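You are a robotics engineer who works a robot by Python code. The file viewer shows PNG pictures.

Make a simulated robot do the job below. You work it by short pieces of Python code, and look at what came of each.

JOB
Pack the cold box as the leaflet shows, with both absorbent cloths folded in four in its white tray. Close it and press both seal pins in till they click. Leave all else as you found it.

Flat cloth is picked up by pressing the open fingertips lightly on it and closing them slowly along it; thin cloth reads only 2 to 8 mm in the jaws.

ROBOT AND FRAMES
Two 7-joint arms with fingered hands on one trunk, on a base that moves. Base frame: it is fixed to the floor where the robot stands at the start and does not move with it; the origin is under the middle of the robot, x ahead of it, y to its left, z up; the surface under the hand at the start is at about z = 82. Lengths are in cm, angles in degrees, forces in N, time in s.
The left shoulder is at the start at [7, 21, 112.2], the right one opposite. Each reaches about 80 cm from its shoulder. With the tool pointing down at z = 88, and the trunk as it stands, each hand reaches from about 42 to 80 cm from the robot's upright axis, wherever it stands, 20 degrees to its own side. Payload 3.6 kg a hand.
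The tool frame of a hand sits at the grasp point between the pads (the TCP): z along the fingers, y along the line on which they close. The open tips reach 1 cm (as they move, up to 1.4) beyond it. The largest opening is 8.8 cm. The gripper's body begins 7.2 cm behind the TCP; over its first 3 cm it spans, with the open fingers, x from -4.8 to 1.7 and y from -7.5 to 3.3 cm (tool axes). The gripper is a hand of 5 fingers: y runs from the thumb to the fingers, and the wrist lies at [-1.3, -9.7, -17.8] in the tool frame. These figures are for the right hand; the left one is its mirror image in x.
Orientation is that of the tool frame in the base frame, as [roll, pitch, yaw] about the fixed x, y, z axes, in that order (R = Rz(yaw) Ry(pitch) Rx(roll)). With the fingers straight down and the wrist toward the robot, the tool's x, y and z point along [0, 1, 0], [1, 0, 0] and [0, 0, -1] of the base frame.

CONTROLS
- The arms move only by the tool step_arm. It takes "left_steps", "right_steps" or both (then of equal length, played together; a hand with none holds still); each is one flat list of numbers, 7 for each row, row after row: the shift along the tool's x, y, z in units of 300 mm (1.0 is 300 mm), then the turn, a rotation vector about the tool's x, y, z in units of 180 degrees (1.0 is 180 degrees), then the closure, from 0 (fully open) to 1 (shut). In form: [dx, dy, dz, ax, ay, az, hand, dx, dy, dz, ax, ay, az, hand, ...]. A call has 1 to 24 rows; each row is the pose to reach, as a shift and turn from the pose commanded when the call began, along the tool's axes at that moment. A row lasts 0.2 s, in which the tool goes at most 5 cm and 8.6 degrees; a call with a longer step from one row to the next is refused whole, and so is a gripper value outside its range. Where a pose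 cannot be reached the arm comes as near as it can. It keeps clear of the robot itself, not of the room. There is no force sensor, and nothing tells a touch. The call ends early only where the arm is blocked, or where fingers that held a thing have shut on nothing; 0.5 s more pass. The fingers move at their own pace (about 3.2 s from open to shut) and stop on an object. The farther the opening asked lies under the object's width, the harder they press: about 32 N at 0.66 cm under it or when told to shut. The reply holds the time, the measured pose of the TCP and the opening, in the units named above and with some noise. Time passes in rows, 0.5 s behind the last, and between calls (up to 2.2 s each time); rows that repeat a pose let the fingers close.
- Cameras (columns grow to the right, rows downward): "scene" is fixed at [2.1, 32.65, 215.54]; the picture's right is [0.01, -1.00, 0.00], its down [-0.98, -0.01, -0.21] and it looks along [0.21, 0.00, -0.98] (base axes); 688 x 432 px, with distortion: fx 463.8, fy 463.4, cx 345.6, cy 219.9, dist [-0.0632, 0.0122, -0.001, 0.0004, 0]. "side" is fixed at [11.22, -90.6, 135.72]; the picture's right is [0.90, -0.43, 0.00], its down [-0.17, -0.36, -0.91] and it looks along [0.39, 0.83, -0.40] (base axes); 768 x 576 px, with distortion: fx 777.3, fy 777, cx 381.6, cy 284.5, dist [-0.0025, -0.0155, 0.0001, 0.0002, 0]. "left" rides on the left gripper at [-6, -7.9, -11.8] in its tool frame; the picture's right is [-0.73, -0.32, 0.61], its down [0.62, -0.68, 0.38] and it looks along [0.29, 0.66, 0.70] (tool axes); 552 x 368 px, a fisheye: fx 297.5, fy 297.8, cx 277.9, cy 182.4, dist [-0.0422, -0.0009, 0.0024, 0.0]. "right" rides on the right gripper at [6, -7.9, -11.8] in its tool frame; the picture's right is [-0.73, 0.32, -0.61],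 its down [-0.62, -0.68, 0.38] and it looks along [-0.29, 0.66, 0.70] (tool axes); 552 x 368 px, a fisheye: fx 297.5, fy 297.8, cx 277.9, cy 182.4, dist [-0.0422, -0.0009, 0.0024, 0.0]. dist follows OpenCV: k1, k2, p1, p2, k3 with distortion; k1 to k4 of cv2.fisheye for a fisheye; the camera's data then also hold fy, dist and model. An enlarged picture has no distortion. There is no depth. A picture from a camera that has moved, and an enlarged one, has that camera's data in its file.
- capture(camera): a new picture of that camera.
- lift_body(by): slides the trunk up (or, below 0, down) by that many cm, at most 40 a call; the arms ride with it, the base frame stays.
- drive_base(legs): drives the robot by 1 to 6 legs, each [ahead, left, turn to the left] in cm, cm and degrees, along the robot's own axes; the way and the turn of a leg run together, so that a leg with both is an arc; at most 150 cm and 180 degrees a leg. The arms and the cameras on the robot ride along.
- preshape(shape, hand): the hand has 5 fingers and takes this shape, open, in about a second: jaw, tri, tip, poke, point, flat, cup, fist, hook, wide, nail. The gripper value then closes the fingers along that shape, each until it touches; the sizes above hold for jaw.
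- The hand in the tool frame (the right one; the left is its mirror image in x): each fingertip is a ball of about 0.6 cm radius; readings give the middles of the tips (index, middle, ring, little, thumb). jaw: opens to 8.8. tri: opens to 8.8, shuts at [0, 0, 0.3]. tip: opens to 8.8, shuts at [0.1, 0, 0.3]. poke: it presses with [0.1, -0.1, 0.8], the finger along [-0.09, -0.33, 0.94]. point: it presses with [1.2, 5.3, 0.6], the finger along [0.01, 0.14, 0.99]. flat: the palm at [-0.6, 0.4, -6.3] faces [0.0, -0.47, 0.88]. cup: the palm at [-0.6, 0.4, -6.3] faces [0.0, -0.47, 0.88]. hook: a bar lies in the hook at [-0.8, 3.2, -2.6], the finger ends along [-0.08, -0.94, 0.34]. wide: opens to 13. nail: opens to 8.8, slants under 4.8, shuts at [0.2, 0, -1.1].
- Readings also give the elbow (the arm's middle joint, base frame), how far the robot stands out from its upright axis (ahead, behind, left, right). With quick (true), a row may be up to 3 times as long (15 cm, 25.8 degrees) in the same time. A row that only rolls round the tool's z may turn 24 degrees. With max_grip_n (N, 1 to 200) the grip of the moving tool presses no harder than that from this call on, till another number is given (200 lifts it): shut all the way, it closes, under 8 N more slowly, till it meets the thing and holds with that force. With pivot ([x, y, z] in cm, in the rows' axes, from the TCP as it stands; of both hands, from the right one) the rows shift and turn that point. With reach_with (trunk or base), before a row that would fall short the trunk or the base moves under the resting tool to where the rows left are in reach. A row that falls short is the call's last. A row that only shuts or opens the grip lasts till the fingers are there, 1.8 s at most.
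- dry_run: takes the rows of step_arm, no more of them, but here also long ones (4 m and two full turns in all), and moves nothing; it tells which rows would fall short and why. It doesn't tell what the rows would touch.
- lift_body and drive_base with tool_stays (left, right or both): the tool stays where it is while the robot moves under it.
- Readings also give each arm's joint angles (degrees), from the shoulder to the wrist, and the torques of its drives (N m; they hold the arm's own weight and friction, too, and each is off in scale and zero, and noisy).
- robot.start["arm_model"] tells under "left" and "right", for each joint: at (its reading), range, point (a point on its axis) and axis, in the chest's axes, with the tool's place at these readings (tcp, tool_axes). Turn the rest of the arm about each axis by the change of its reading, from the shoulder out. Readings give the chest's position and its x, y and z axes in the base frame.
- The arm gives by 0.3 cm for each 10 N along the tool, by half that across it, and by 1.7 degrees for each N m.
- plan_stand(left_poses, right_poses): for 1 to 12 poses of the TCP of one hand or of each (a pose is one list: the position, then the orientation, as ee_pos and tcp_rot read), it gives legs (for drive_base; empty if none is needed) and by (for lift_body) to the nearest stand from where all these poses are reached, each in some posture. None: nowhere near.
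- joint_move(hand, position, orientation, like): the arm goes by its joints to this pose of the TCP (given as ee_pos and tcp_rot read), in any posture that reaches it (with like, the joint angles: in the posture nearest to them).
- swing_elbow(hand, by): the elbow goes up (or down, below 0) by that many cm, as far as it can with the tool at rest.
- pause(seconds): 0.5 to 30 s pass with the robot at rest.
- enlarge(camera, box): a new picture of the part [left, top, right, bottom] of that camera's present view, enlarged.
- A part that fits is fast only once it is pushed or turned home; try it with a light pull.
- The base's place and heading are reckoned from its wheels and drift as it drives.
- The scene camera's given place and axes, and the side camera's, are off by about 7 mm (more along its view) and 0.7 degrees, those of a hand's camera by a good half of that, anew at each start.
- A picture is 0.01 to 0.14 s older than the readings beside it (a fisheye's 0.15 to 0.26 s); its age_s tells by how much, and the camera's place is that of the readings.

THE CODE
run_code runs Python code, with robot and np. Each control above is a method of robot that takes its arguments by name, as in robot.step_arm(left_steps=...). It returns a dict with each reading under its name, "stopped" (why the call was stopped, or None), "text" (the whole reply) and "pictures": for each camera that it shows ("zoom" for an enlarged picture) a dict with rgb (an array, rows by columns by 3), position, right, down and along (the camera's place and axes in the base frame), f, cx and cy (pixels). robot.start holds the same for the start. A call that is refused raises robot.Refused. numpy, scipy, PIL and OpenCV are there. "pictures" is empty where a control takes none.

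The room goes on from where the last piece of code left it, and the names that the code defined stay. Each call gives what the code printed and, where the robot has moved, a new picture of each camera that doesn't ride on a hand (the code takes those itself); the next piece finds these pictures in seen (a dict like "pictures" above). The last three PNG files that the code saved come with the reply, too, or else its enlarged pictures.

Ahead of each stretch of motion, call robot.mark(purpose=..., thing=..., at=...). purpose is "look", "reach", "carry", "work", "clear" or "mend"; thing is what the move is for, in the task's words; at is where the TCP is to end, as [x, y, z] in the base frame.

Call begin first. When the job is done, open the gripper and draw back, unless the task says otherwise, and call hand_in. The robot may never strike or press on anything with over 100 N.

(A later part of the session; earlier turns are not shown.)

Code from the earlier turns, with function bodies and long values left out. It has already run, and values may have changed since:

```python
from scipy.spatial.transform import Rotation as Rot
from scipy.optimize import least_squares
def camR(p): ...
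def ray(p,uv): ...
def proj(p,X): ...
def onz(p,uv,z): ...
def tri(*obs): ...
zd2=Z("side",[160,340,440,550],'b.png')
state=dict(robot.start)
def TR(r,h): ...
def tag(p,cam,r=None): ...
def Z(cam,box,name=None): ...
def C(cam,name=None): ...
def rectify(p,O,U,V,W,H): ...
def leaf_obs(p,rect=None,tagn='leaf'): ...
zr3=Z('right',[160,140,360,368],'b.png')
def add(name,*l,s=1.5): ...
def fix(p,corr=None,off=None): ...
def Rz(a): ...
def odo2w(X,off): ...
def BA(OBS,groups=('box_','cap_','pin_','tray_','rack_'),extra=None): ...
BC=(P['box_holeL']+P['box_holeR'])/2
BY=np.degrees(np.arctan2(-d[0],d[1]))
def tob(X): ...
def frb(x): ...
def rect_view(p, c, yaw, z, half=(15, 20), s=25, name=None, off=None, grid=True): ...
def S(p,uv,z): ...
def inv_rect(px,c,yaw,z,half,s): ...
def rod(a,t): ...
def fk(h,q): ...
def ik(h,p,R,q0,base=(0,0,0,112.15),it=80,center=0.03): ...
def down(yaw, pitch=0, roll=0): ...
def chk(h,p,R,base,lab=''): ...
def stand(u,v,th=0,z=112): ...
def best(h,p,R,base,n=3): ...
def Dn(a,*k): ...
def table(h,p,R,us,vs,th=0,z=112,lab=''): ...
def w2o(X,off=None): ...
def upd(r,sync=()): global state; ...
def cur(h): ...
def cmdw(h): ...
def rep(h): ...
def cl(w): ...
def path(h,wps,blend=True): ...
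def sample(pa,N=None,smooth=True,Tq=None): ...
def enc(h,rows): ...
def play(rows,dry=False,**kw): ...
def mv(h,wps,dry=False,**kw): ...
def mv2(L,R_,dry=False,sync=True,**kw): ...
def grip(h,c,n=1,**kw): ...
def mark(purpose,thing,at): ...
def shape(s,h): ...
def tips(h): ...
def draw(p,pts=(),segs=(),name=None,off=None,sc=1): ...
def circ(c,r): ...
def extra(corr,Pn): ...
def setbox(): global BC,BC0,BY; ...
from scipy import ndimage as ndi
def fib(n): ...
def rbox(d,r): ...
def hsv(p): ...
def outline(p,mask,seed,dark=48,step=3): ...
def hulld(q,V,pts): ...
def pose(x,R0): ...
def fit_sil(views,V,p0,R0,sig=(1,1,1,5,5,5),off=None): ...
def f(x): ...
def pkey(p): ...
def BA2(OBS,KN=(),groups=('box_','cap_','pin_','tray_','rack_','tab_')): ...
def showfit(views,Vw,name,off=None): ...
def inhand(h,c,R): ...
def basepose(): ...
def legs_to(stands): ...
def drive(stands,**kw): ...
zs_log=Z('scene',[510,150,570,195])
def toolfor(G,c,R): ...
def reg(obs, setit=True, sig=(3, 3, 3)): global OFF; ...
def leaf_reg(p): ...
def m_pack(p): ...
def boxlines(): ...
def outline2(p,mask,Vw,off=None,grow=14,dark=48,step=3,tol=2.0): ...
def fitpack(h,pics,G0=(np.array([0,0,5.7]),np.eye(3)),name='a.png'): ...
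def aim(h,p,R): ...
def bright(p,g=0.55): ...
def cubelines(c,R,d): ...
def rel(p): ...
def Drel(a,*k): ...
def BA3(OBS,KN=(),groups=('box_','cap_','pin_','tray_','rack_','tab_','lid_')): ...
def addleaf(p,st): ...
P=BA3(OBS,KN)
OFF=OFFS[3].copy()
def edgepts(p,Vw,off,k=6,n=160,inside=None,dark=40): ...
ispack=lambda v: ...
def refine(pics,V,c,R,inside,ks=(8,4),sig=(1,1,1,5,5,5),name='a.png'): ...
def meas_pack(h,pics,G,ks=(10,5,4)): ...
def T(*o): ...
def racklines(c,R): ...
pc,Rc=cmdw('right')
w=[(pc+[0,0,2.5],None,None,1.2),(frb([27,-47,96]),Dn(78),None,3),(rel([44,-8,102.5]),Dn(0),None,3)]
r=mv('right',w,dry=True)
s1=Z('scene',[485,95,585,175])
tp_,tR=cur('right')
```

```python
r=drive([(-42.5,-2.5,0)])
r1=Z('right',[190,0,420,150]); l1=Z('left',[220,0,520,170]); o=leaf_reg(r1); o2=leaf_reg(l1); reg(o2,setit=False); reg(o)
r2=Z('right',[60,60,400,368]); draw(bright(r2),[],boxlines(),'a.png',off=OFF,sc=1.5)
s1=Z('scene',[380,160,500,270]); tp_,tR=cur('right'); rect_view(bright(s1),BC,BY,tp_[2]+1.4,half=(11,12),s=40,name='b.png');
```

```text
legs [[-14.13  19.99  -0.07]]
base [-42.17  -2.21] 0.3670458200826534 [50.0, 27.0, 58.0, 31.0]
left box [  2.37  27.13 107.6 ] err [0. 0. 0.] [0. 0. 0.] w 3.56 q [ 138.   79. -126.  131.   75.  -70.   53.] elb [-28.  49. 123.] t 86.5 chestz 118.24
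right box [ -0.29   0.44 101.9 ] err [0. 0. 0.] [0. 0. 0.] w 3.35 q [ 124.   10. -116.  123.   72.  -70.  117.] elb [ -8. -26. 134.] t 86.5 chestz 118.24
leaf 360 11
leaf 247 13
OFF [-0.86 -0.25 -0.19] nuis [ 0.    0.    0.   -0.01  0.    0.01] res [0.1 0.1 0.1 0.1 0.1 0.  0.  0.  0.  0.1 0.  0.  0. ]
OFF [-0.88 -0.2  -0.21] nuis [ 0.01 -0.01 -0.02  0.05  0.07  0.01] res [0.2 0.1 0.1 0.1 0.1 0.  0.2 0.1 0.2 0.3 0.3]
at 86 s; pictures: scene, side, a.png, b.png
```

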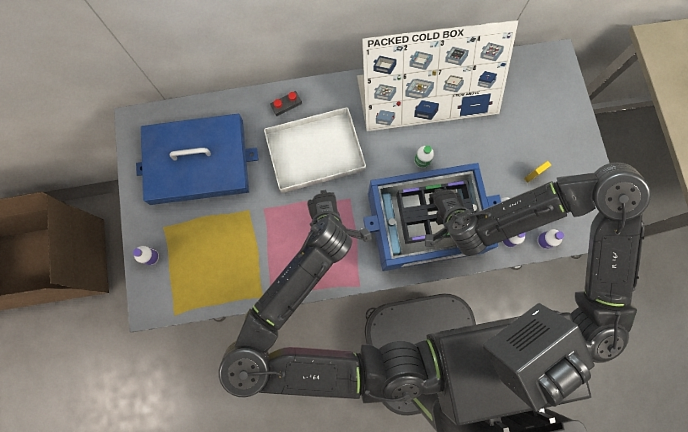

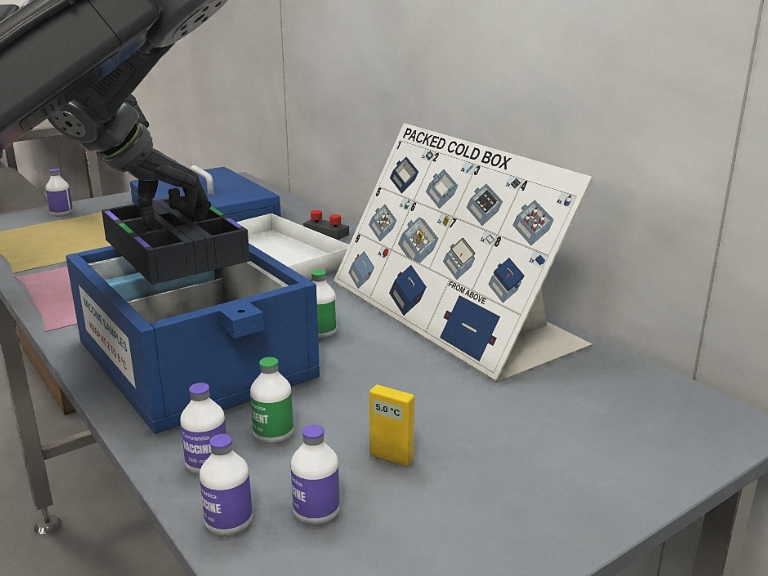

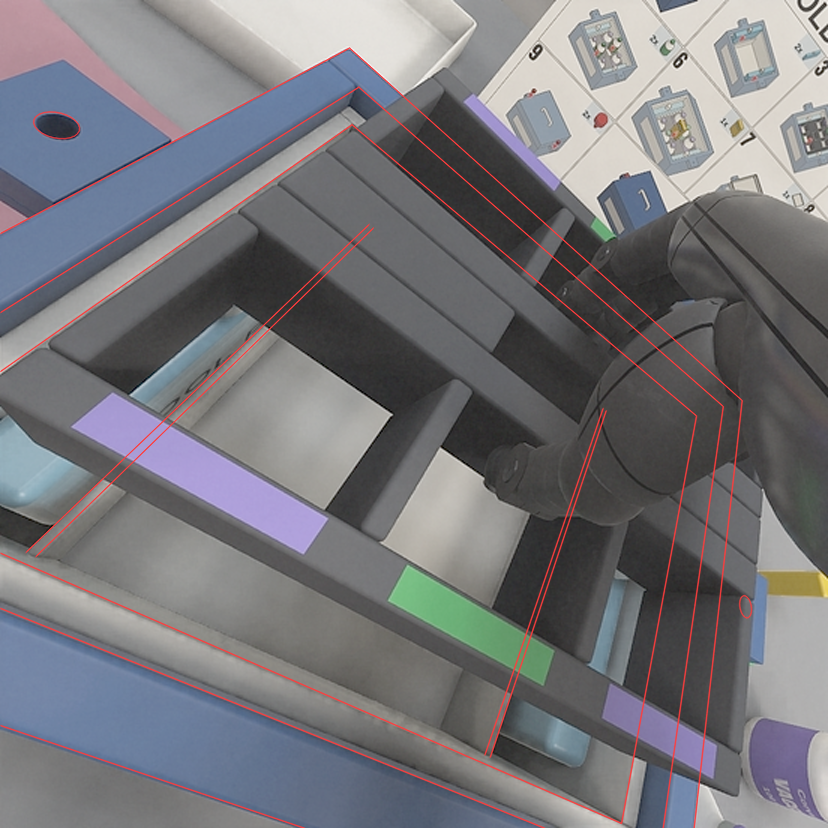

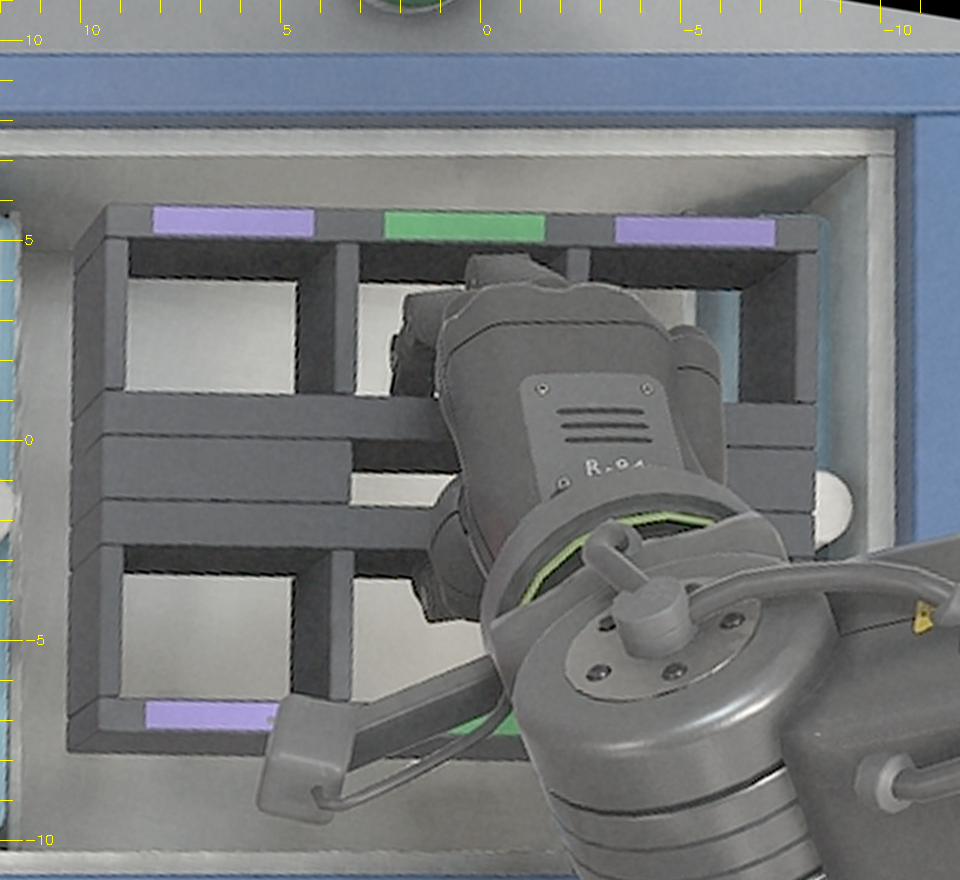

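```python
d1=Z('side',[95,180,265,305],'a.png')
def labelblobs(p):
    h=hsv(p); out=[]
    for m in((h[...,0]>118)&(h[...,0]<140)&(h[...,1]>70)&(h[...,2]>90),(h[...,0]>50)&(h[...,0]<80)&(h[...,1]>110)&(h[...,2]>70)):
        lab,n=ndi.label(ndi.binary_opening(m))
        for i in range(1,n+1):
            if (lab==i).sum()>60: out.append(np.argwhere(lab==i)[:,::-1].astype(float))
    return out
tp_,tR=cur('right')
def rackpts(x):
    R=Rz(BY)@Rot.from_rotvec(np.radians(x[3:6])).as_matrix(); return lambda q:(np.array(q,float)*[x[6],1,1])@R.T+frb(x[:3])
ir=lambda px:inv_rect(px,BC,BY,tp_[2]+1.4,(11,12),40)
ob=[(r2,(-7.98,7.78,0),np.array((112,393))/1.5),(r2,(-8.92,7.78,0),np.array((72,427))/1.5),(r2,(-7.98,3.78,0),np.array((327,518))/1.5),(r2,(-8.92,3.78,0),np.array((305,554))/1.5),
(r2,(-7.98,2,0),np.array((407,565))/1.5),(r2,(-8.92,2,0),np.array((388,601))/1.5),(r2,(-7.98,-2,0),np.array((554,651))/1.5),(r2,(-8.92,-2,0),np.array((545,685))/1.5),(r2,(-7.98,-7.78,0),np.array((717,746))/1.5),(r2,(-8.92,-7.78,0),np.array((713,777))/1.5),
(r2,(7.98,7.78,0),np.array((464,102))/1.5),(r2,(8.92,7.78,0),np.array((473,94))/1.5),(r2,(7.98,3.78,0),np.array((554,191))/1.5),(r2,(8.92,3.78,0),np.array((562,181))/1.5)]
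for q,px in(((8.92,7.78,0),(153,207)),((7.98,3.78,0),(314,237)),((8.92,2,0),(385,211)),((7.98,-2,0),(545,242)),((8.92,-7.78,0),(775,219)),((7.98,-7.78,0),(775,246)),((-7.98,7.78,0),(146,701)),((-8.92,7.78,0),(146,728))):
    ob.append((s1,q,proj(fix(s1),ir(px))))
def f(x): g=rackpts(x); return np.concatenate([proj(fix(p,off=OFF),g(q))-uv for p,q,uv in ob])
s=least_squares(f,[-.8,.5,103.3,0,0,0,.72],loss='soft_l1'); print(s.x,np.abs(f(s.x)).max()); xr=s.x; print(tob(tp_))
g=rackpts(xr); draw(bright(d1),[],[g([[9,9,z],[9,-9,z],[-9,-9,z],[-9,9,z],[9,9,z]]) for z in(0,-4.5)],'a.png',sc=1.3);
```

```text
[ -0.88   0.55 103.27   1.05  -0.42  -0.86   0.73] 2.5997939469934437
[ -0.69   0.69 101.9 ]
at 86 s; pictures: a.png
```

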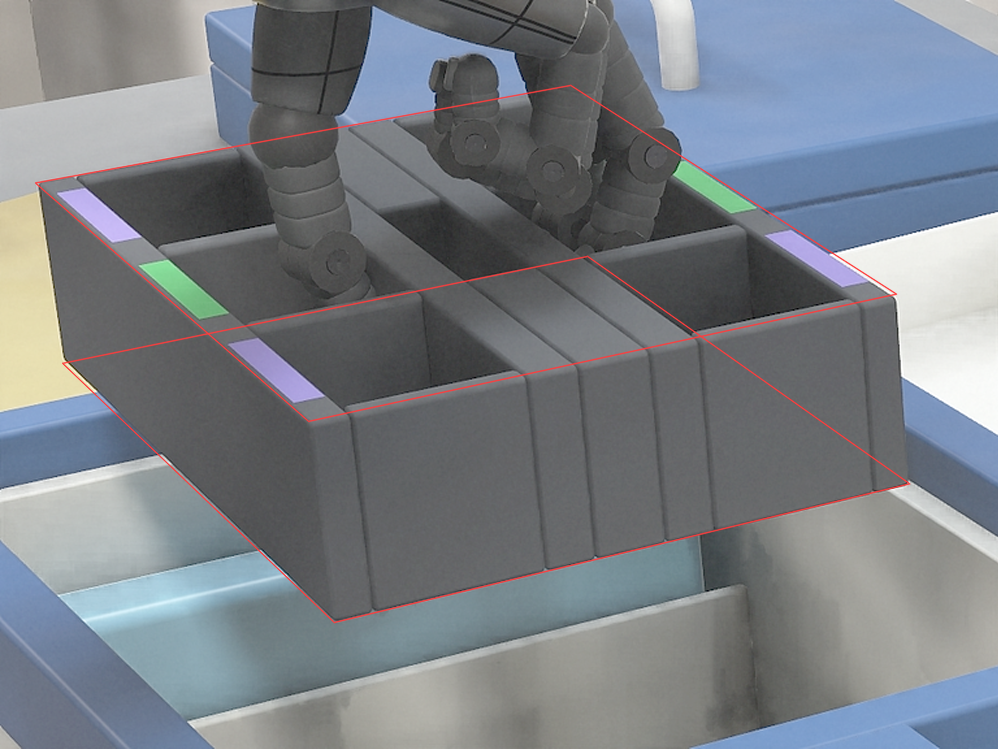

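```python
Rr=Rz(BY)@Rot.from_rotvec(np.radians(xr[3:6])).as_matrix(); G=inhand('right',frb(xr[:3]),Rr)
pt,Rt=aim('right',*toolfor(G,frb([0,0,100]),Rz(BY)))
mv('right',[(pt,Rt,None,1.2),(pt+[0,0,-5.7],Rt,None,1.6)]); print(state['right_fingertips'])
s1=Z('scene',[380,160,500,270]); tp_,tR=cur('right'); rect_view(bright(s1),BC,BY,(tp_+tR@G[0])[2],half=(11,12),s=40,name='b.png')
r2=Z('right',[60,60,400,368]); sc_=xr[6]
draw(bright(r2),[],[np.array([[9*sc_,9,0],[9*sc_,-9,0],[-9*sc_,-9,0],[-9*sc_,9,0],[9*sc_,9,0]])@(tR@G[1]).T+tp_+tR@G[0]]+boxlines()[2:],'a.png',off=OFF,sc=1.4);
```

```text
in hand [-0.13 -0.2  -1.37] [-125.96 -128.06    1.52]
right box [ 0.13  0.22 92.93] err [-0.07  0.09  0.  ] [ 0.05 -0.02  0.04] w 3.38 q [ 113.    6. -125.  120.   58.  -68.  124.] elb [ -6. -24. 129.] t 88.6 chestz 118.21
[[0.72, 2.02, 0.35], [-0.68, 2.19, 0.29], [-2.11, -0.44, -5.45], [-3.12, -0.43, -5.89], [0.07, -2.56, 0.22]]
at 89 s; pictures: scene, side, b.png, a.png
```

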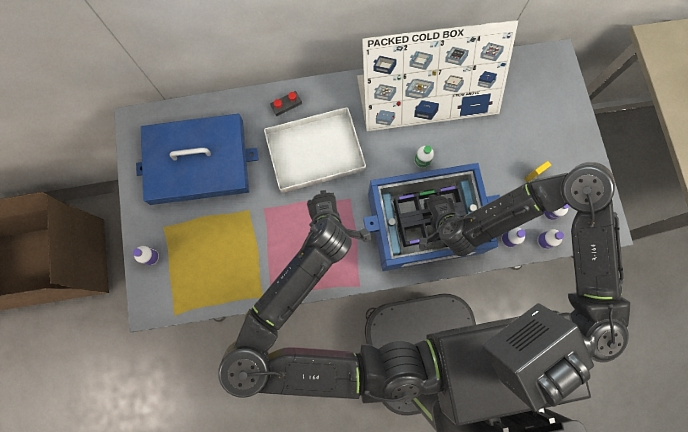

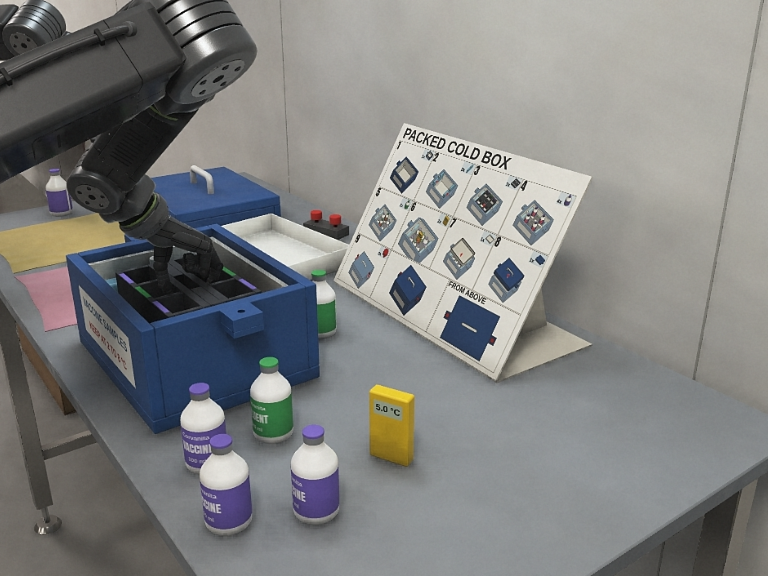

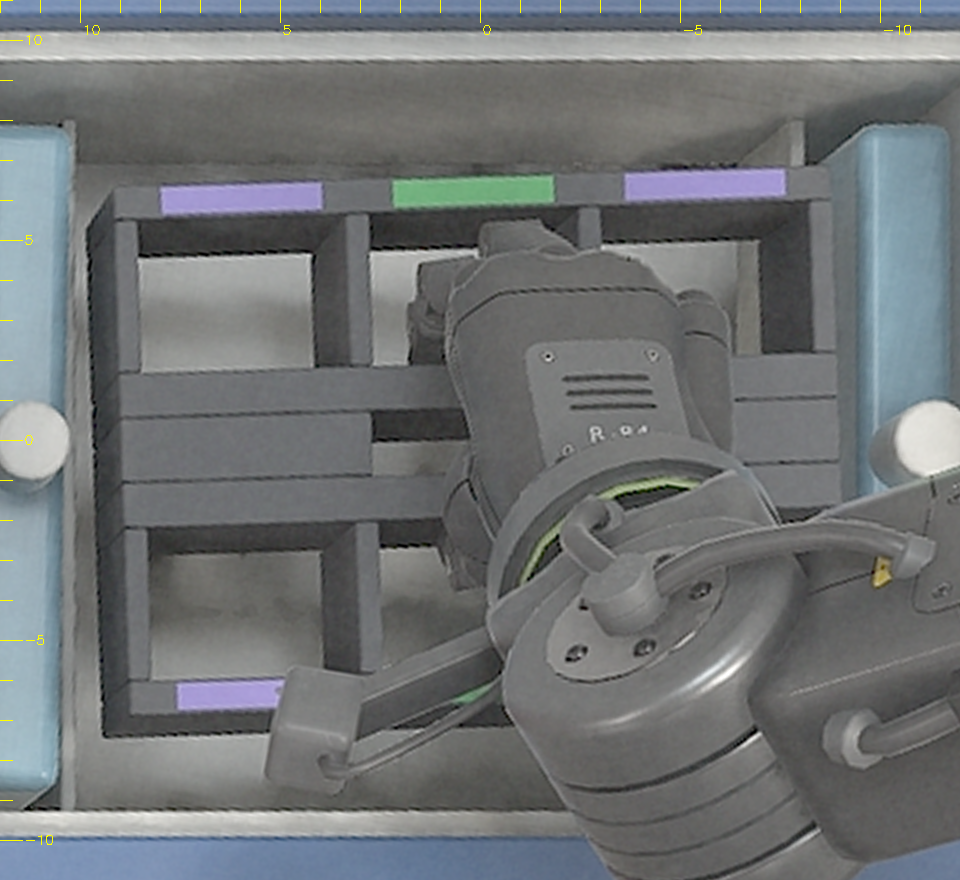

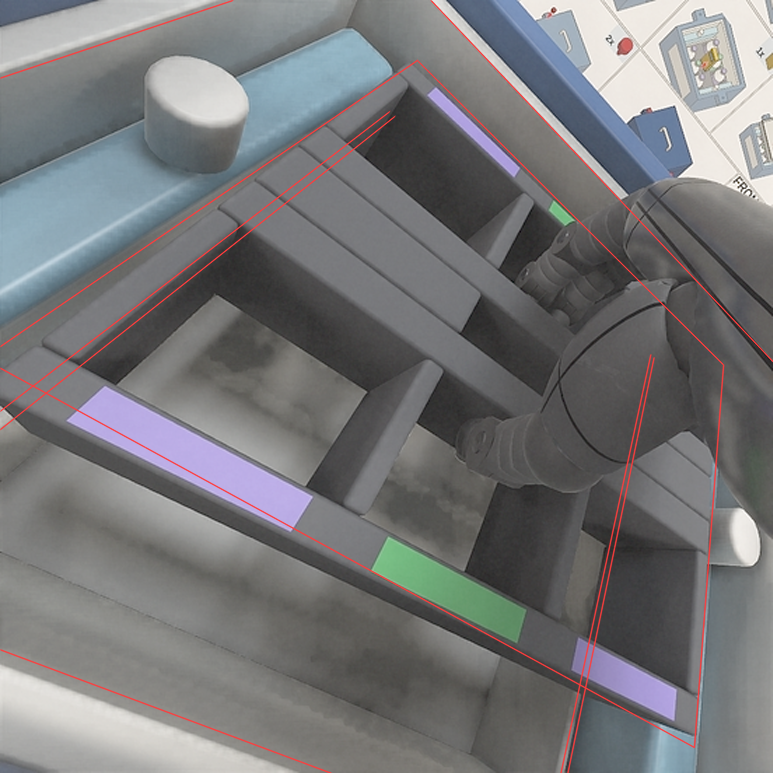

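```python
pc,Rc=cmdw('right'); R1=Rz(-1.6)@Rc; p1=pc+Rz(BY)@[0.0,-0.04,-0.3]
mv('right',[(p1,R1,None,0.4,1),(p1+[0,0,-1.5],None,None,0.6),(p1+[0,0,-4.6],None,None,1.2),(p1+[0,0,-5.35],None,None,0.5)]); print(state['right_fingertips'])
s1=Z('scene',[380,160,500,270]); rect_view(bright(s1),BC,BY,88.65,half=(11,12),s=40,name='b.png')
r2=Z('right',[60,60,400,368]); draw(bright(r2),[],[frb([[9*sc_,9,88.65],[9*sc_,-9,88.65],[-9*sc_,-9,88.65],[-9*sc_,9,88.65],[9*sc_,9,88.65]])]+boxlines()[2:],'a.png',off=OFF,sc=1.4);
```

```text
right box [ 0.12  0.17 87.32] err [-0.08  0.08  0.04] [-0.05 -0.04  0.04] w 3.42 q [ 105.    3. -130.  116.   51.  -68.  129.] elb [ -4. -22. 125.] t 91.0 chestz 118.18
[[0.72, 2.02, 0.35], [-0.68, 2.19, 0.29], [-2.11, -0.44, -5.45], [-3.12, -0.43, -5.89], [0.07, -2.56, 0.22]]
at 91 s; pictures: scene, side, b.png, a.png
```

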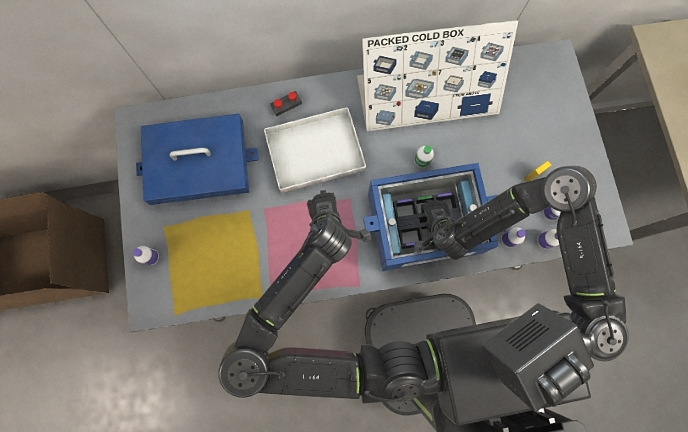

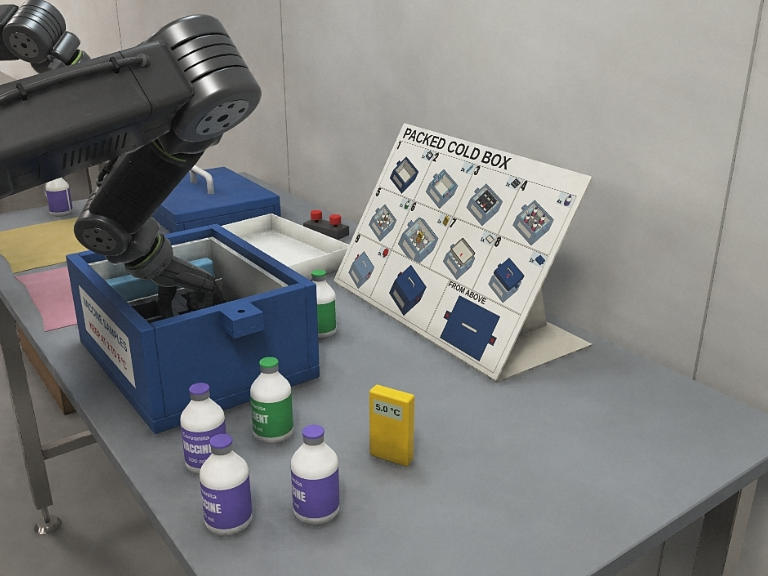

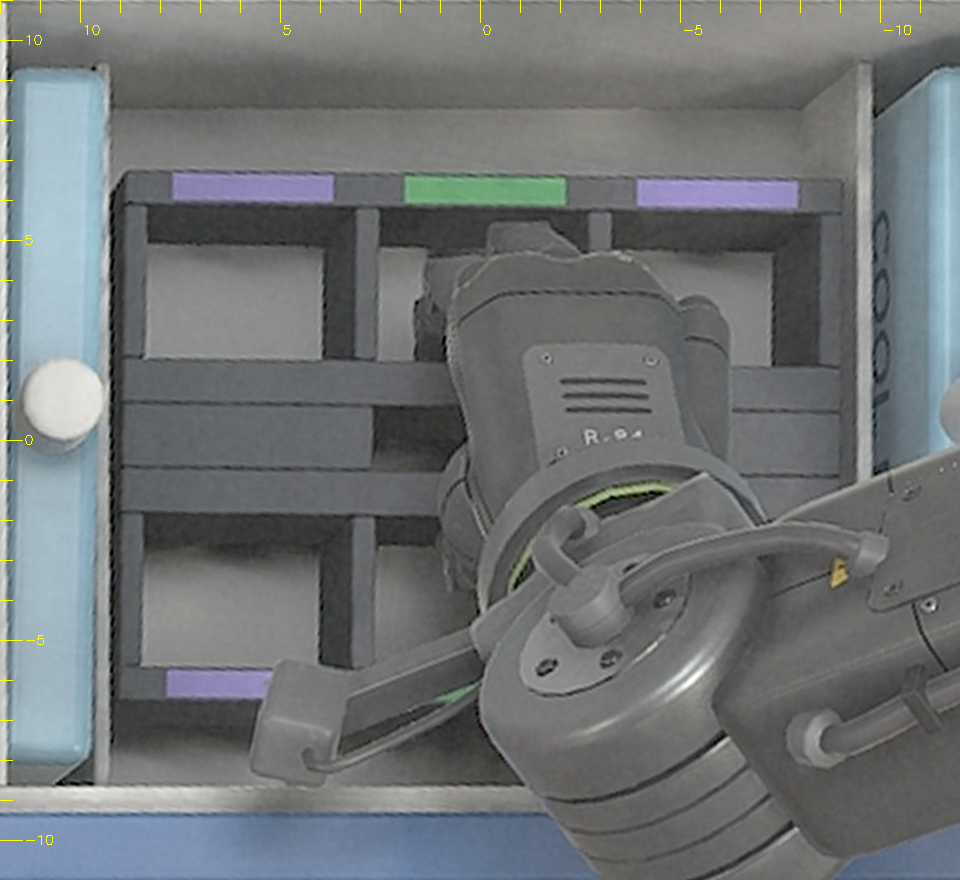

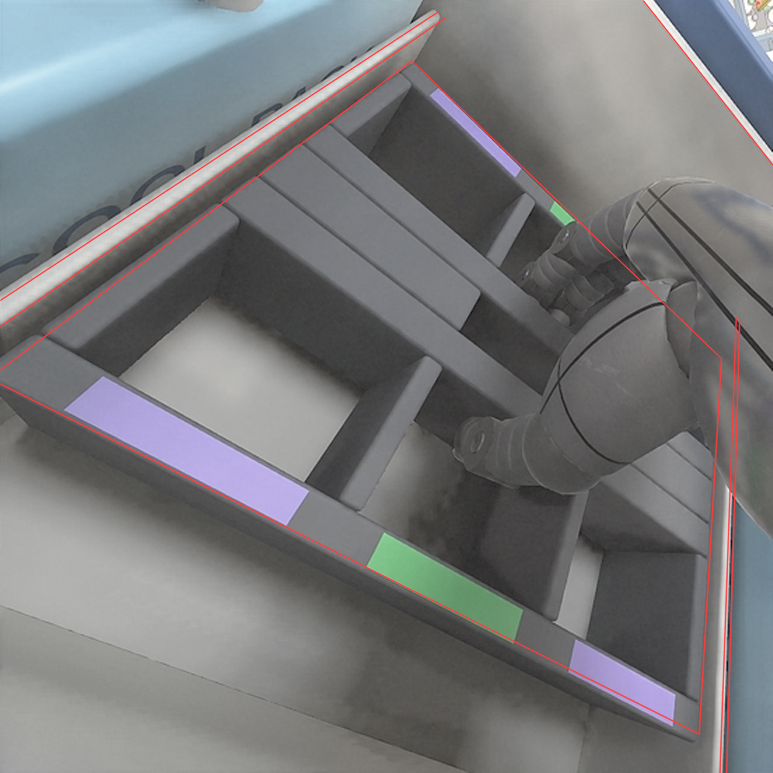

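```python
home=rel([44,-30,106]); mark('clear','rack',home)
grip('right',cl(6.8),max_grip_n=12); print(state['right_fingertips'])
pc,Rc=cmdw('right')
mv('right',[(pc+[0,0,3.5],None,None,1.2),(pc+[0,0,13],None,cl(4.4),3.5),(home,Dn(0),None,4)])
s1=Z('scene',[380,160,500,270]); rect_view(bright(s1),BC,BY,88.65,half=(11,12),s=40,name='b.png')
BOT={k:P['cap_'+k] for k in('V1','V2','V3','G1','G2')}
b4=Z('scene',[115,235,175,275]); d4=Z('side',[25,155,105,225],'a.png')
print(tob(S(b4,(259,187),91.97)))
```

```text
right box [ 0.11  0.17 87.31] err [-0.09  0.08  0.03] [-0.07  0.06 -0.06] w 6.88 q [ 105.    3. -130.  116.   51.  -68.  129.] elb [ -4. -22. 125.] t 92.5 chestz 118.18
[[0.63, 3.99, 0.46], [-0.73, 3.89, 0.5], [-2.08, -0.59, -4.81], [-3.01, -0.64, -5.31], [-0.01, -4.1, 0.31]]
right box [  1.65 -31.68 105.94] err [-0.05 -0.02 -0.06] [ 0.16  0.23 -0.21] w 4.32 q [ 136.   81. -126.  132.   72.  -69.   54.] elb [-28. -53. 122.] t 96.1 chestz 118.24
[ 3.53 80.67 91.97]
at 96 s; pictures: scene, side, b.png, a.png
```

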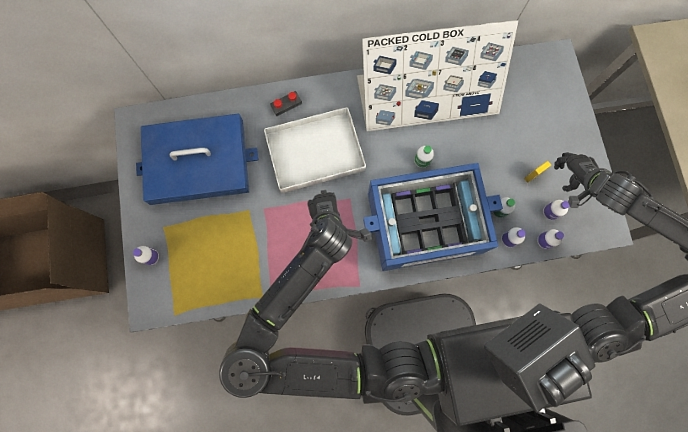

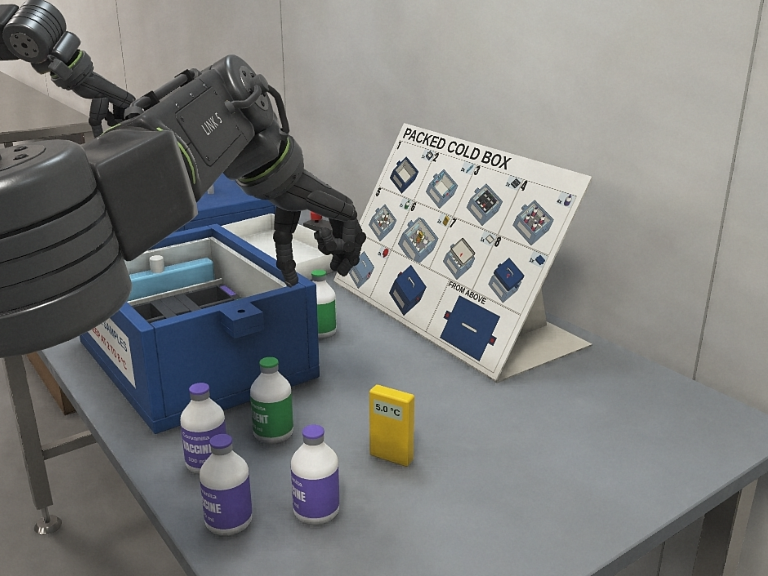

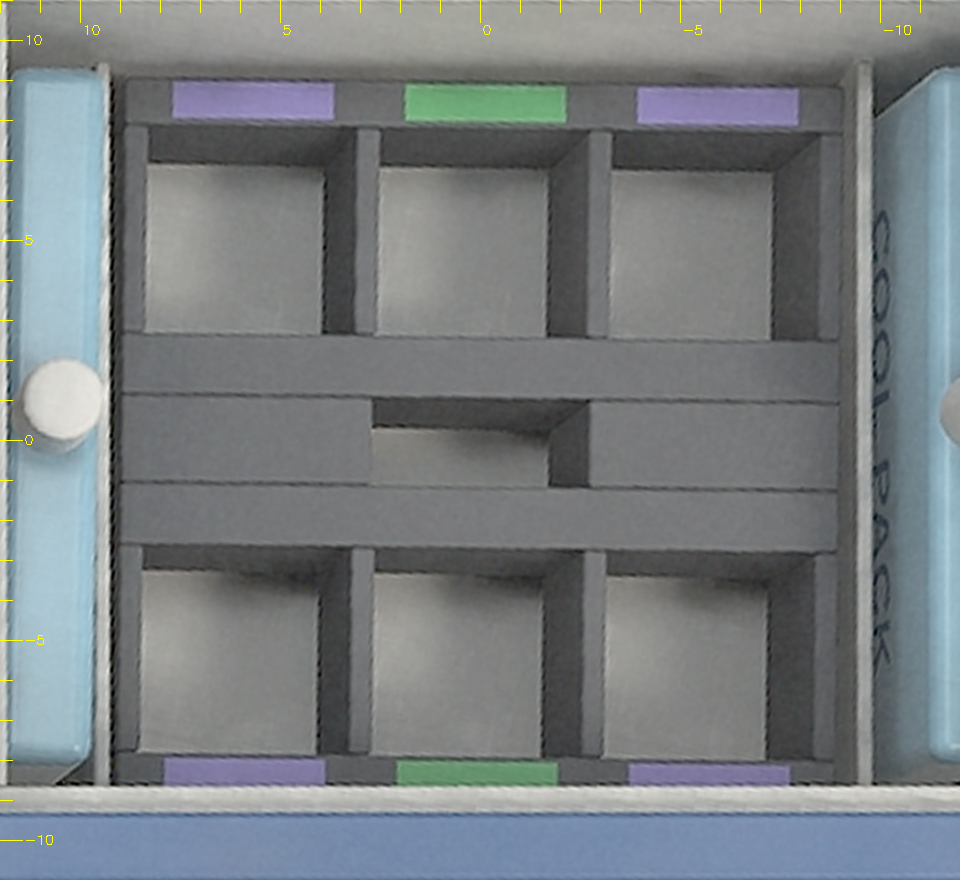

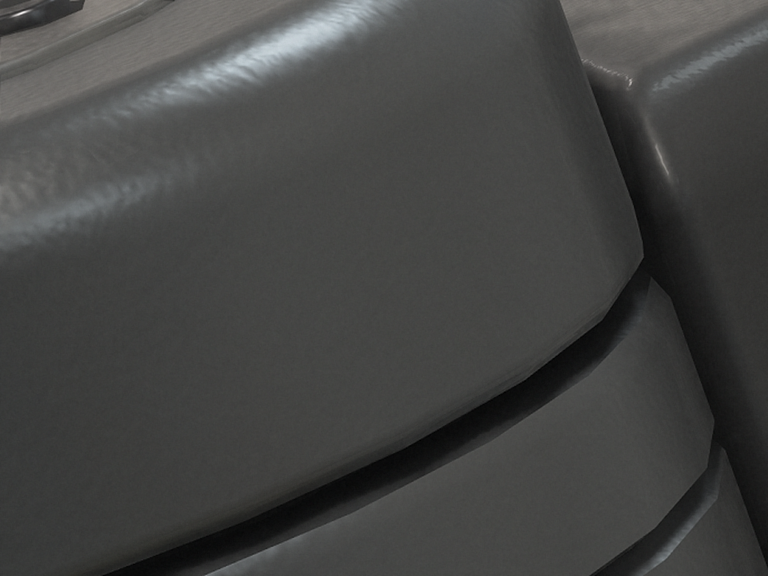

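```python
BOT['V4']=S(b4,(259,187),91.97)
RK=np.array([-0.07,0.0,-0.75])
def pocket(a,b,z=88.65): q=Rz(RK[2])@[5.25*a,5.8*b,0]; return frb([q[0]+RK[0],q[1]+RK[1],z])
for s in[(-42,-2,0,118),(-42,16,0,118),(-40,16,0,118),(-42,12,0,118)]:
    st=stand(*s); print(s)
    print('  picks',{k:[round(best('right',np.r_[BOT[k][:2],z],Dn(a),st,1)[0]) for a in(0,-20) for z in(91.3,107)] for k in('V1','V2','V3','G1','G2')})
    print('  V4',[round(best('left',np.r_[BOT['V4'][:2],z],Dn(a),st,1)[0]) for a in(0,25,45) for z in(91.3,107)])
    print('  right pockets',{(a,b):round(best('right',pocket(a,b,93.5),Dn(0),st,1)[0]) for a in(1,-1) for b in(1,0,-1)})
    print('  left pockets',{(a,b):round(best('left',pocket(a,b,93.5),Dn(0),st,1)[0]) for a in(1,-1) for b in(1,)})
# bottle profile from the side zoom
q=fix(zd2); c=BOT['V3']; n=np.r_[(c-q['position'])[:2],0]; n/=np.linalg.norm(n); e=np.array([n[1],-n[0],0])
PROF=np.array([(0,2.0),(0.15,2.25),(0.45,2.37),(6.35,2.37),(6.9,2.25),(8.5,1.1),(8.6,1.04),(9.95,1.08)])
def revolve(prof,n=36): t=np.linspace(0,2*np.pi,n,endpoint=False); return np.concatenate([np.c_[r*np.cos(t),r*np.sin(t),np.full(n,z)] for z,r in prof])
draw(zd2,[],[circ(np.r_[BOT[k][:2],82+z],r) for k in('V3','G2') for z,r in PROF],'a.png',sc=1.8);
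```

```text
(-42, -2, 0, 118)
  picks {'V1': [-11, -10, -7, -10], 'V2': [-7, -7, -11, -10], 'V3': [10, 9, 6, -2], 'G1': [21, 19, 15, 14], 'G2': [6, 4, 0, 0]}
  V4 [-7, -7, -5, -5, -4, -3]
  right pockets {(1, 1): 16, (1, 0): 16, (1, -1): 15, (-1, 1): 12, (-1, 0): 13, (-1, -1): 5}
  left pockets {(1, 1): 11, (-1, 1): -1}
(-42, 16, 0, 118)
  picks {'V1': [6, 5, 2, -1], 'V2': [23, 22, 16, 15], 'V3': [40, 19, 34, 16], 'G1': [27, 20, 18, 15], 'G2': [19, 11, 15, -1]}
  V4 [39, 13, 44, 15, 35, 9]
  right pockets {(1, 1): 14, (1, 0): 14, (1, -1): 15, (-1, 1): -2, (-1, 0): -5, (-1, -1): -6}
  left pockets {(1, 1): 14, (-1, 1): 7}
(-40, 16, 0, 118)
  picks {'V1': [4, 3, -2, -3], 'V2': [21, 19, 14, 13], 'V3': [38, 20, 31, 19], 'G1': [26, 19, 16, 14], 'G2': [16, 12, 12, -1]}
  V4 [40, 12, 45, 15, 35, 8]
  right pockets {(1, 1): 13, (1, 0): 11, (1, -1): 11, (-1, 1): -5, (-1, 0): -8, (-1, -1): -10}
  left pockets {(1, 1): 13, (-1, 1): 7}
(-42, 12, 0, 118)
  picks {'V1': [0, -1, -4, -4], 'V2': [15, 14, 9, 8], 'V3': [32, 19, 26, 13], 'G1': [25, 20, 17, 15], 'G2': [14, 8, 11, -2]}
  V4 [32, 11, 44, 16, 38, 12]
  right pockets {(1, 1): 15, (1, 0): 14, (1, -1): 15, (-1, 1): 2, (-1, 0): -3, (-1, -1): -6}
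  left pockets {(1, 1): 15, (-1, 1): 10}
at 96 s; pictures: a.png
```

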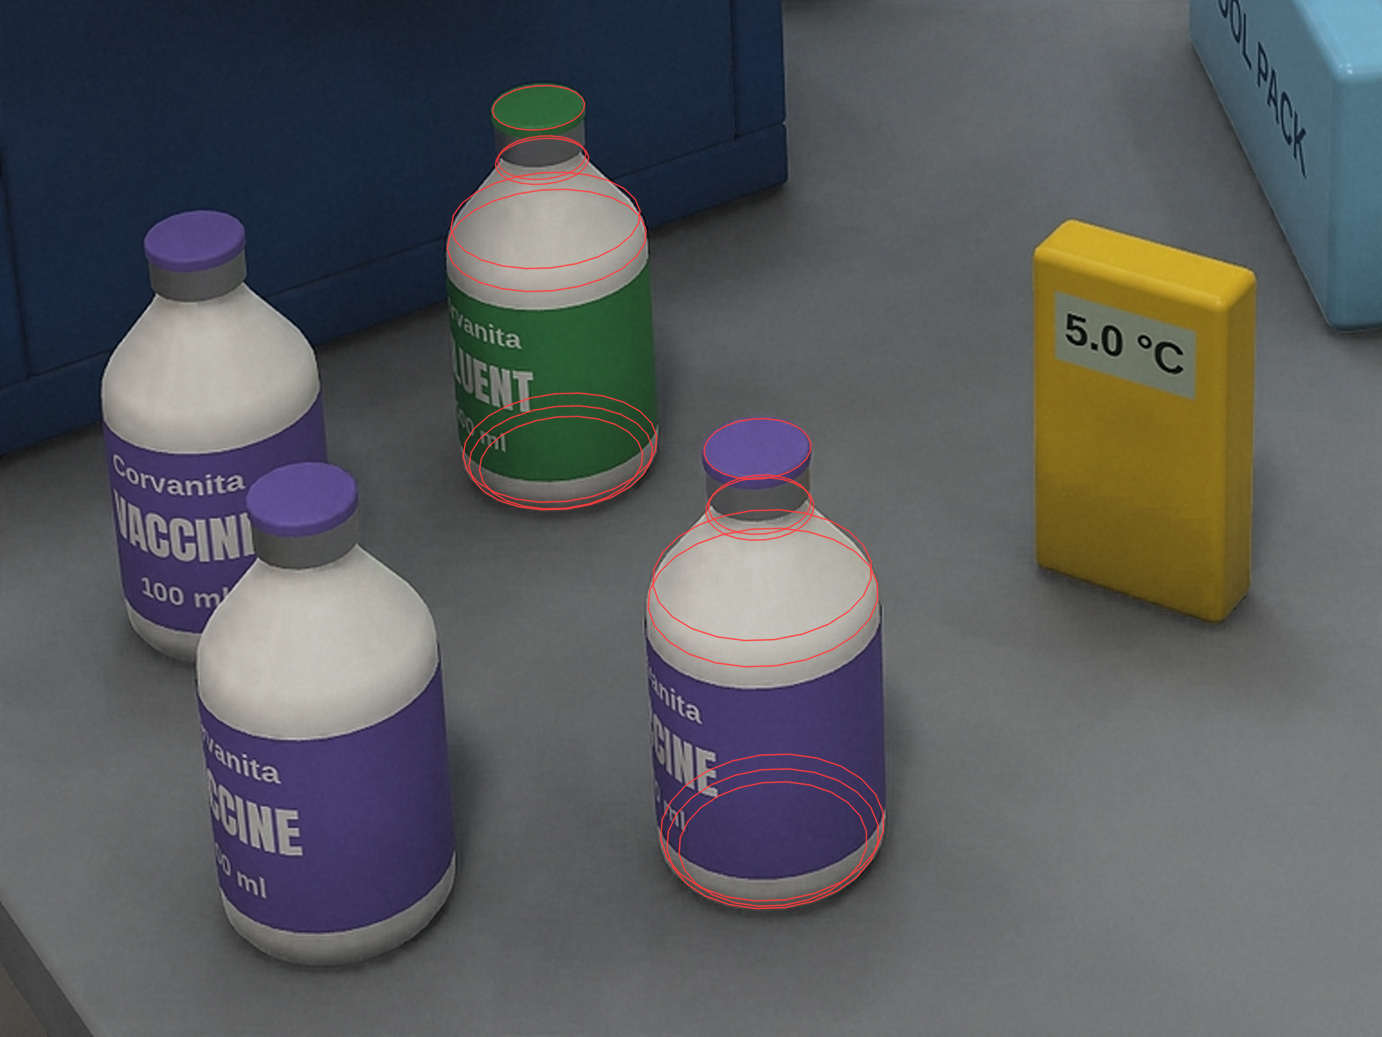

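```python
def m_yel(p):
    h=hsv(p); return (h[...,0]>15)&(h[...,0]<32)&(h[...,1]>150)&(h[...,2]>50)
c0=np.array([44.3,-24.3,86]); R0=down(-53); VL0=rbox([1.5,5,8],.2)
vs=[(p,outline2(p,m_yel(p),VL0@R0.T+c0,grow=40,dark=20)) for p in(zd2,zs_log,zr3)]
def f(x):
    V=rbox(x[3:6],.2)@down(x[2]).T+[x[0],x[1],82+x[5]/2]
    return np.concatenate([hulld(fix(p),V,pts) for p,pts in vs])
s=least_squares(f,[44.3,-24.3,-53,1.5,5,8],loss='soft_l1'); print(s.x,np.median(np.abs(f(s.x)))); LG=s.x; print(tob([LG[0],LG[1],0]),LG[2]-BY)
for s in[(-50,14,0,118),(-49,10,0,118),(-50,16,0,112),(-50,14,5,118)]:
    st=stand(*s); print(s)
    print('  picks',{k:[round(best('right',np.r_[BOT[k][:2],z],Dn(a),st,1)[0]) for a in(0,) for z in(91.7,107)] for k in('V1','V2','V3','G1','G2')})
    print('  V4',[round(best('left',np.r_[BOT['V4'][:2],z],Dn(a),st,1)[0]) for a in(25,45) for z in(91.7,99)])
    print('  right pockets',{(a,b):round(best('right',pocket(a,b,93.8),Dn(0),st,1)[0]) for a in(1,-1) for b in(1,0,-1)})
    print('  left pockets',{(a,b):round(best('left',pocket(a,b,93.8),Dn(0),st,1)[0]) for a in(1,-1) for b in(1,)})
    print('  logger',[round(best('right',[LG[0],LG[1],89],down(LG[2]+a),st,1)[0]) for a in(0,90,180)],[round(best('right',frb([0,0,91.5]),Dn(a),st,1)[0]) for a in(-90,0,90)])
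```

```text
[ 44.35 -24.16 -55.09   1.67   4.88   8.76] 0.77243264883964
[  8.82 -35.25   0.  ] -65.59267657248462
(-50, 14, 0, 118)
  picks {'V1': [15, 10], 'V2': [28, 19], 'V3': [44, 15], 'G1': [32, 22], 'G2': [32, 15]}
  V4 [40, 30, 36, 26]
  right pockets {(1, 1): 19, (1, 0): 20, (1, -1): 22, (-1, 1): 14, (-1, 0): 11, (-1, -1): 9}
  left pockets {(1, 1): 17, (-1, 1): 14}
  logger [14, 35, -9] [1, 16, 27]
(-49, 10, 0, 118)
  picks {'V1': [9, 7], 'V2': [20, 18], 'V3': [40, 15], 'G1': [29, 22], 'G2': [26, 13]}
  V4 [22, 29, 37, 28]
  right pockets {(1, 1): 18, (1, 0): 18, (1, -1): 19, (-1, 1): 15, (-1, 0): 11, (-1, -1): 8}
  left pockets {(1, 1): 17, (-1, 1): 14}
  logger [10, 41, -9] [1, 15, 31]
(-50, 16, 0, 112)
  picks {'V1': [16, 0], 'V2': [30, 5], 'V3': [33, 5], 'G1': [28, 19], 'G2': [28, 8]}
  V4 [32, 22, 26, 17]
  right pockets {(1, 1): 19, (1, 0): 19, (1, -1): 20, (-1, 1): 12, (-1, 0): 8, (-1, -1): 8}
  left pockets {(1, 1): 17, (-1, 1): 16}
  logger [10, 27, -11] [1, 16, 22]
(-50, 14, 5, 118)
  picks {'V1': [13, 12], 'V2': [27, 22], 'V3': [45, 16], 'G1': [31, 21], 'G2': [29, 11]}
  V4 [39, 30, 35, 26]
  right pockets {(1, 1): 17, (1, 0): 18, (1, -1): 20, (-1, 1): 9, (-1, 0): 7, (-1, -1): 6}
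  left pockets {(1, 1): 17, (-1, 1): 14}
  logger [13, 37, -8] [3, 14, 29]
at 96 s; pictures: none, as the robot has not moved
```

```python
mark('reach','vaccine bottle',np.r_[BOT['V1'][:2],91.7])
r=drive([(-50.5,14.5,0)])
def regboth():
    o=[]
    for h in('right','left'):
        uv=proj(fix(C(h),off=OFF),np.array([P[k] for k in P if k.startswith('leaf')])); lo=np.clip(uv.min(0)-10,0,[552,368]); hi=np.clip(uv.max(0)+10,0,[552,368])
        try: o+=leaf_reg(Z(h,[lo[0],lo[1],hi[0],hi[1]]))
        except Exception as e: print(h,'no leaflet',str(e)[:60])
    return o
o=regboth(); reg([x for x in o if x[0]['cam']=='left'],setit=False); reg([x for x in o if x[0]['cam']=='right'])
w=[(np.r_[BOT['V1'][:2],104],Dn(0),cl(3.8),3),(np.r_[BOT['V1'][:2],95.5],Dn(0),cl(3.8),3)]
mv('right',w,dry=True); mv('right',w)
r1=Z('right',[140,120,380,368]); draw(bright(r1,.7),odo2w(tips('right'),OFF)[[0,1,4]],[circ(np.r_[BOT['V1'][:2],91.95],1.08),circ(np.r_[BOT['V1'][:2],82.45],2.37)],'a.png',off=OFF,sc=1.5);
```

```text
legs [[-7.87 16.58 -0.49]]
base [-50.06  14.62] -0.10969896965146475 [50.0, 27.0, 58.0, 58.0]
left box [ -5.69  44.34 107.62] err [0. 0. 0.] [0. 0. 0.] w 3.56 q [ 138.   80. -126.  131.   75.  -70.   53.] elb [-36.  65. 123.] t 98.1 chestz 118.24
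right box [ -6.23 -14.72 106.03] err [0. 0. 0.] [0. 0. 0.] w 4.32 q [ 136.   81. -126.  132.   72.  -69.   54.] elb [-36. -36. 122.] t 98.1 chestz 118.24
leaf 491 16
leaf 108 7
OFF [-0.97 -0.52 -0.24] nuis [ 0.01  0.01  0.01 -0.07 -0.01  0.07] res [0.8 0.4 0.3 0.3 0.2 0.2 0.3]
OFF [-0.76 -0.51 -0.66] nuis [-0.01  0.01  0.02 -0.06 -0.08 -0.01] res [0.2 0.1 0.1 0.1 0.1 0.1 0.2 0.2 0.1 0.2 0.4 0.2 0.1 0.1 0.6 0.5]
7 rows; every row is in reach
right fingertips at the last pose, as now bent (base frame): [[28.5, -14.5, 95.2], [28.8, -15.9, 95.2], [25.7, -17.9, 100.1], [25.8, -18.9, 100.7], [23.1, -16.3, 95.3]]
right box [ -8.84 -23.74  95.45] err [ 0.04 -0.05 -0.05] [ 0.   -0.   -0.06] w 3.89 q [ 118.  100. -125.  128.   60.  -55.   36.] elb [-44. -37. 115.] t 100.7 chestz 118.17
at 101 s; pictures: scene, side, a.png
```

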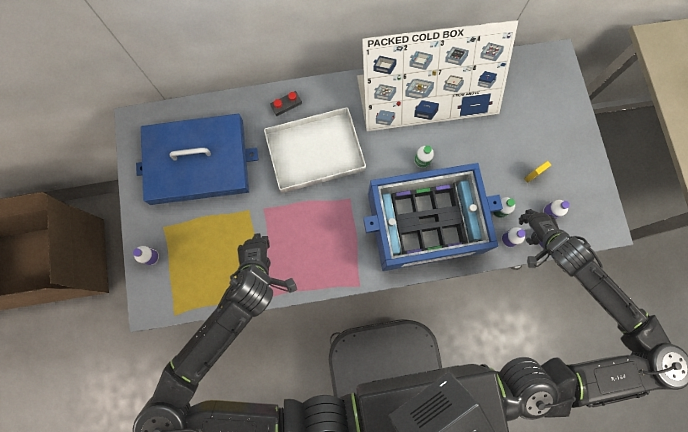

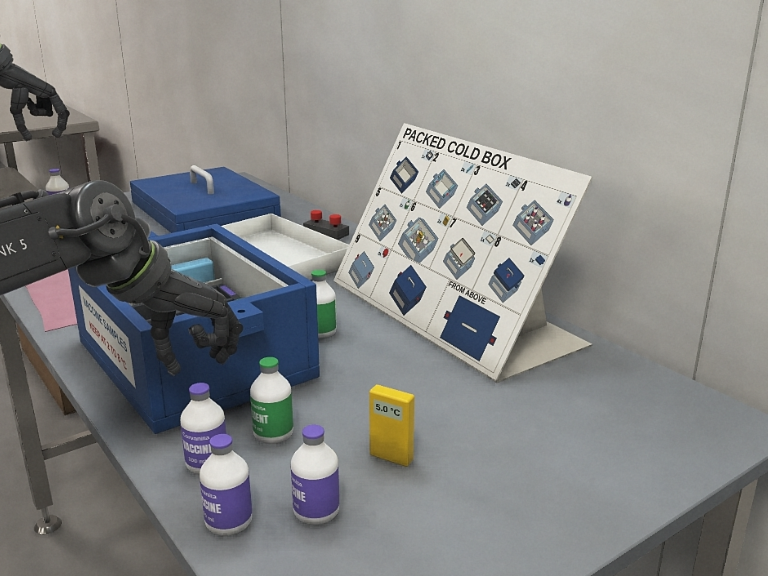

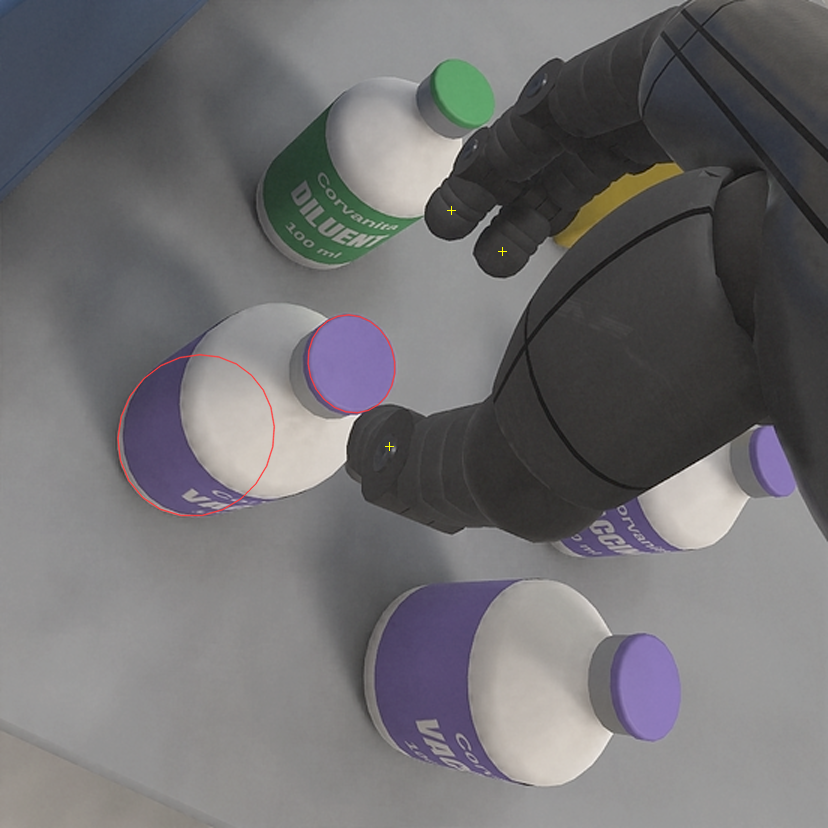

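```python
def pick_cap(h,c,R,z=91.72,F=12):
    pt,Rt=aim(h,np.r_[c[:2],z],R)
    mv(h,[(pt+[0,0,1.8],Rt,None,1.3),(pt,Rt,None,1.0)])
    grip(h,1.0,max_grip_n=F); print(np.array(state[h+'_fingertips'])[[0,1,4]].tolist())
pick_cap('right',BOT['V1'],Dn(0))
r1=Z('right',[140,120,380,368],'a.png'); d1=Z('side',[140,320,300,490],'b.png')
```

```text
right box [ -8.91 -23.68  91.77] err [-0.01 -0.05  0.  ] [ 0.   -0.   -0.13] w 3.89 q [ 110.   98. -127.  127.   54.  -48.   42.] elb [-44. -37. 116.] t 102.1 chestz 118.31
right box [ -8.91 -23.69  91.73] err [-0.01 -0.06 -0.04] [ 0.   -0.   -0.13] w 1.55 q [ 110.   98. -127.  127.   54.  -48.   42.] elb [-44. -37. 116.] t 104.1 chestz 118.31
[[0.74, 1.0, 0.29], [-0.72, 1.21, 0.26], [0.12, -1.72, 0.21]]
at 104 s; pictures: scene, side, a.png, b.png
```

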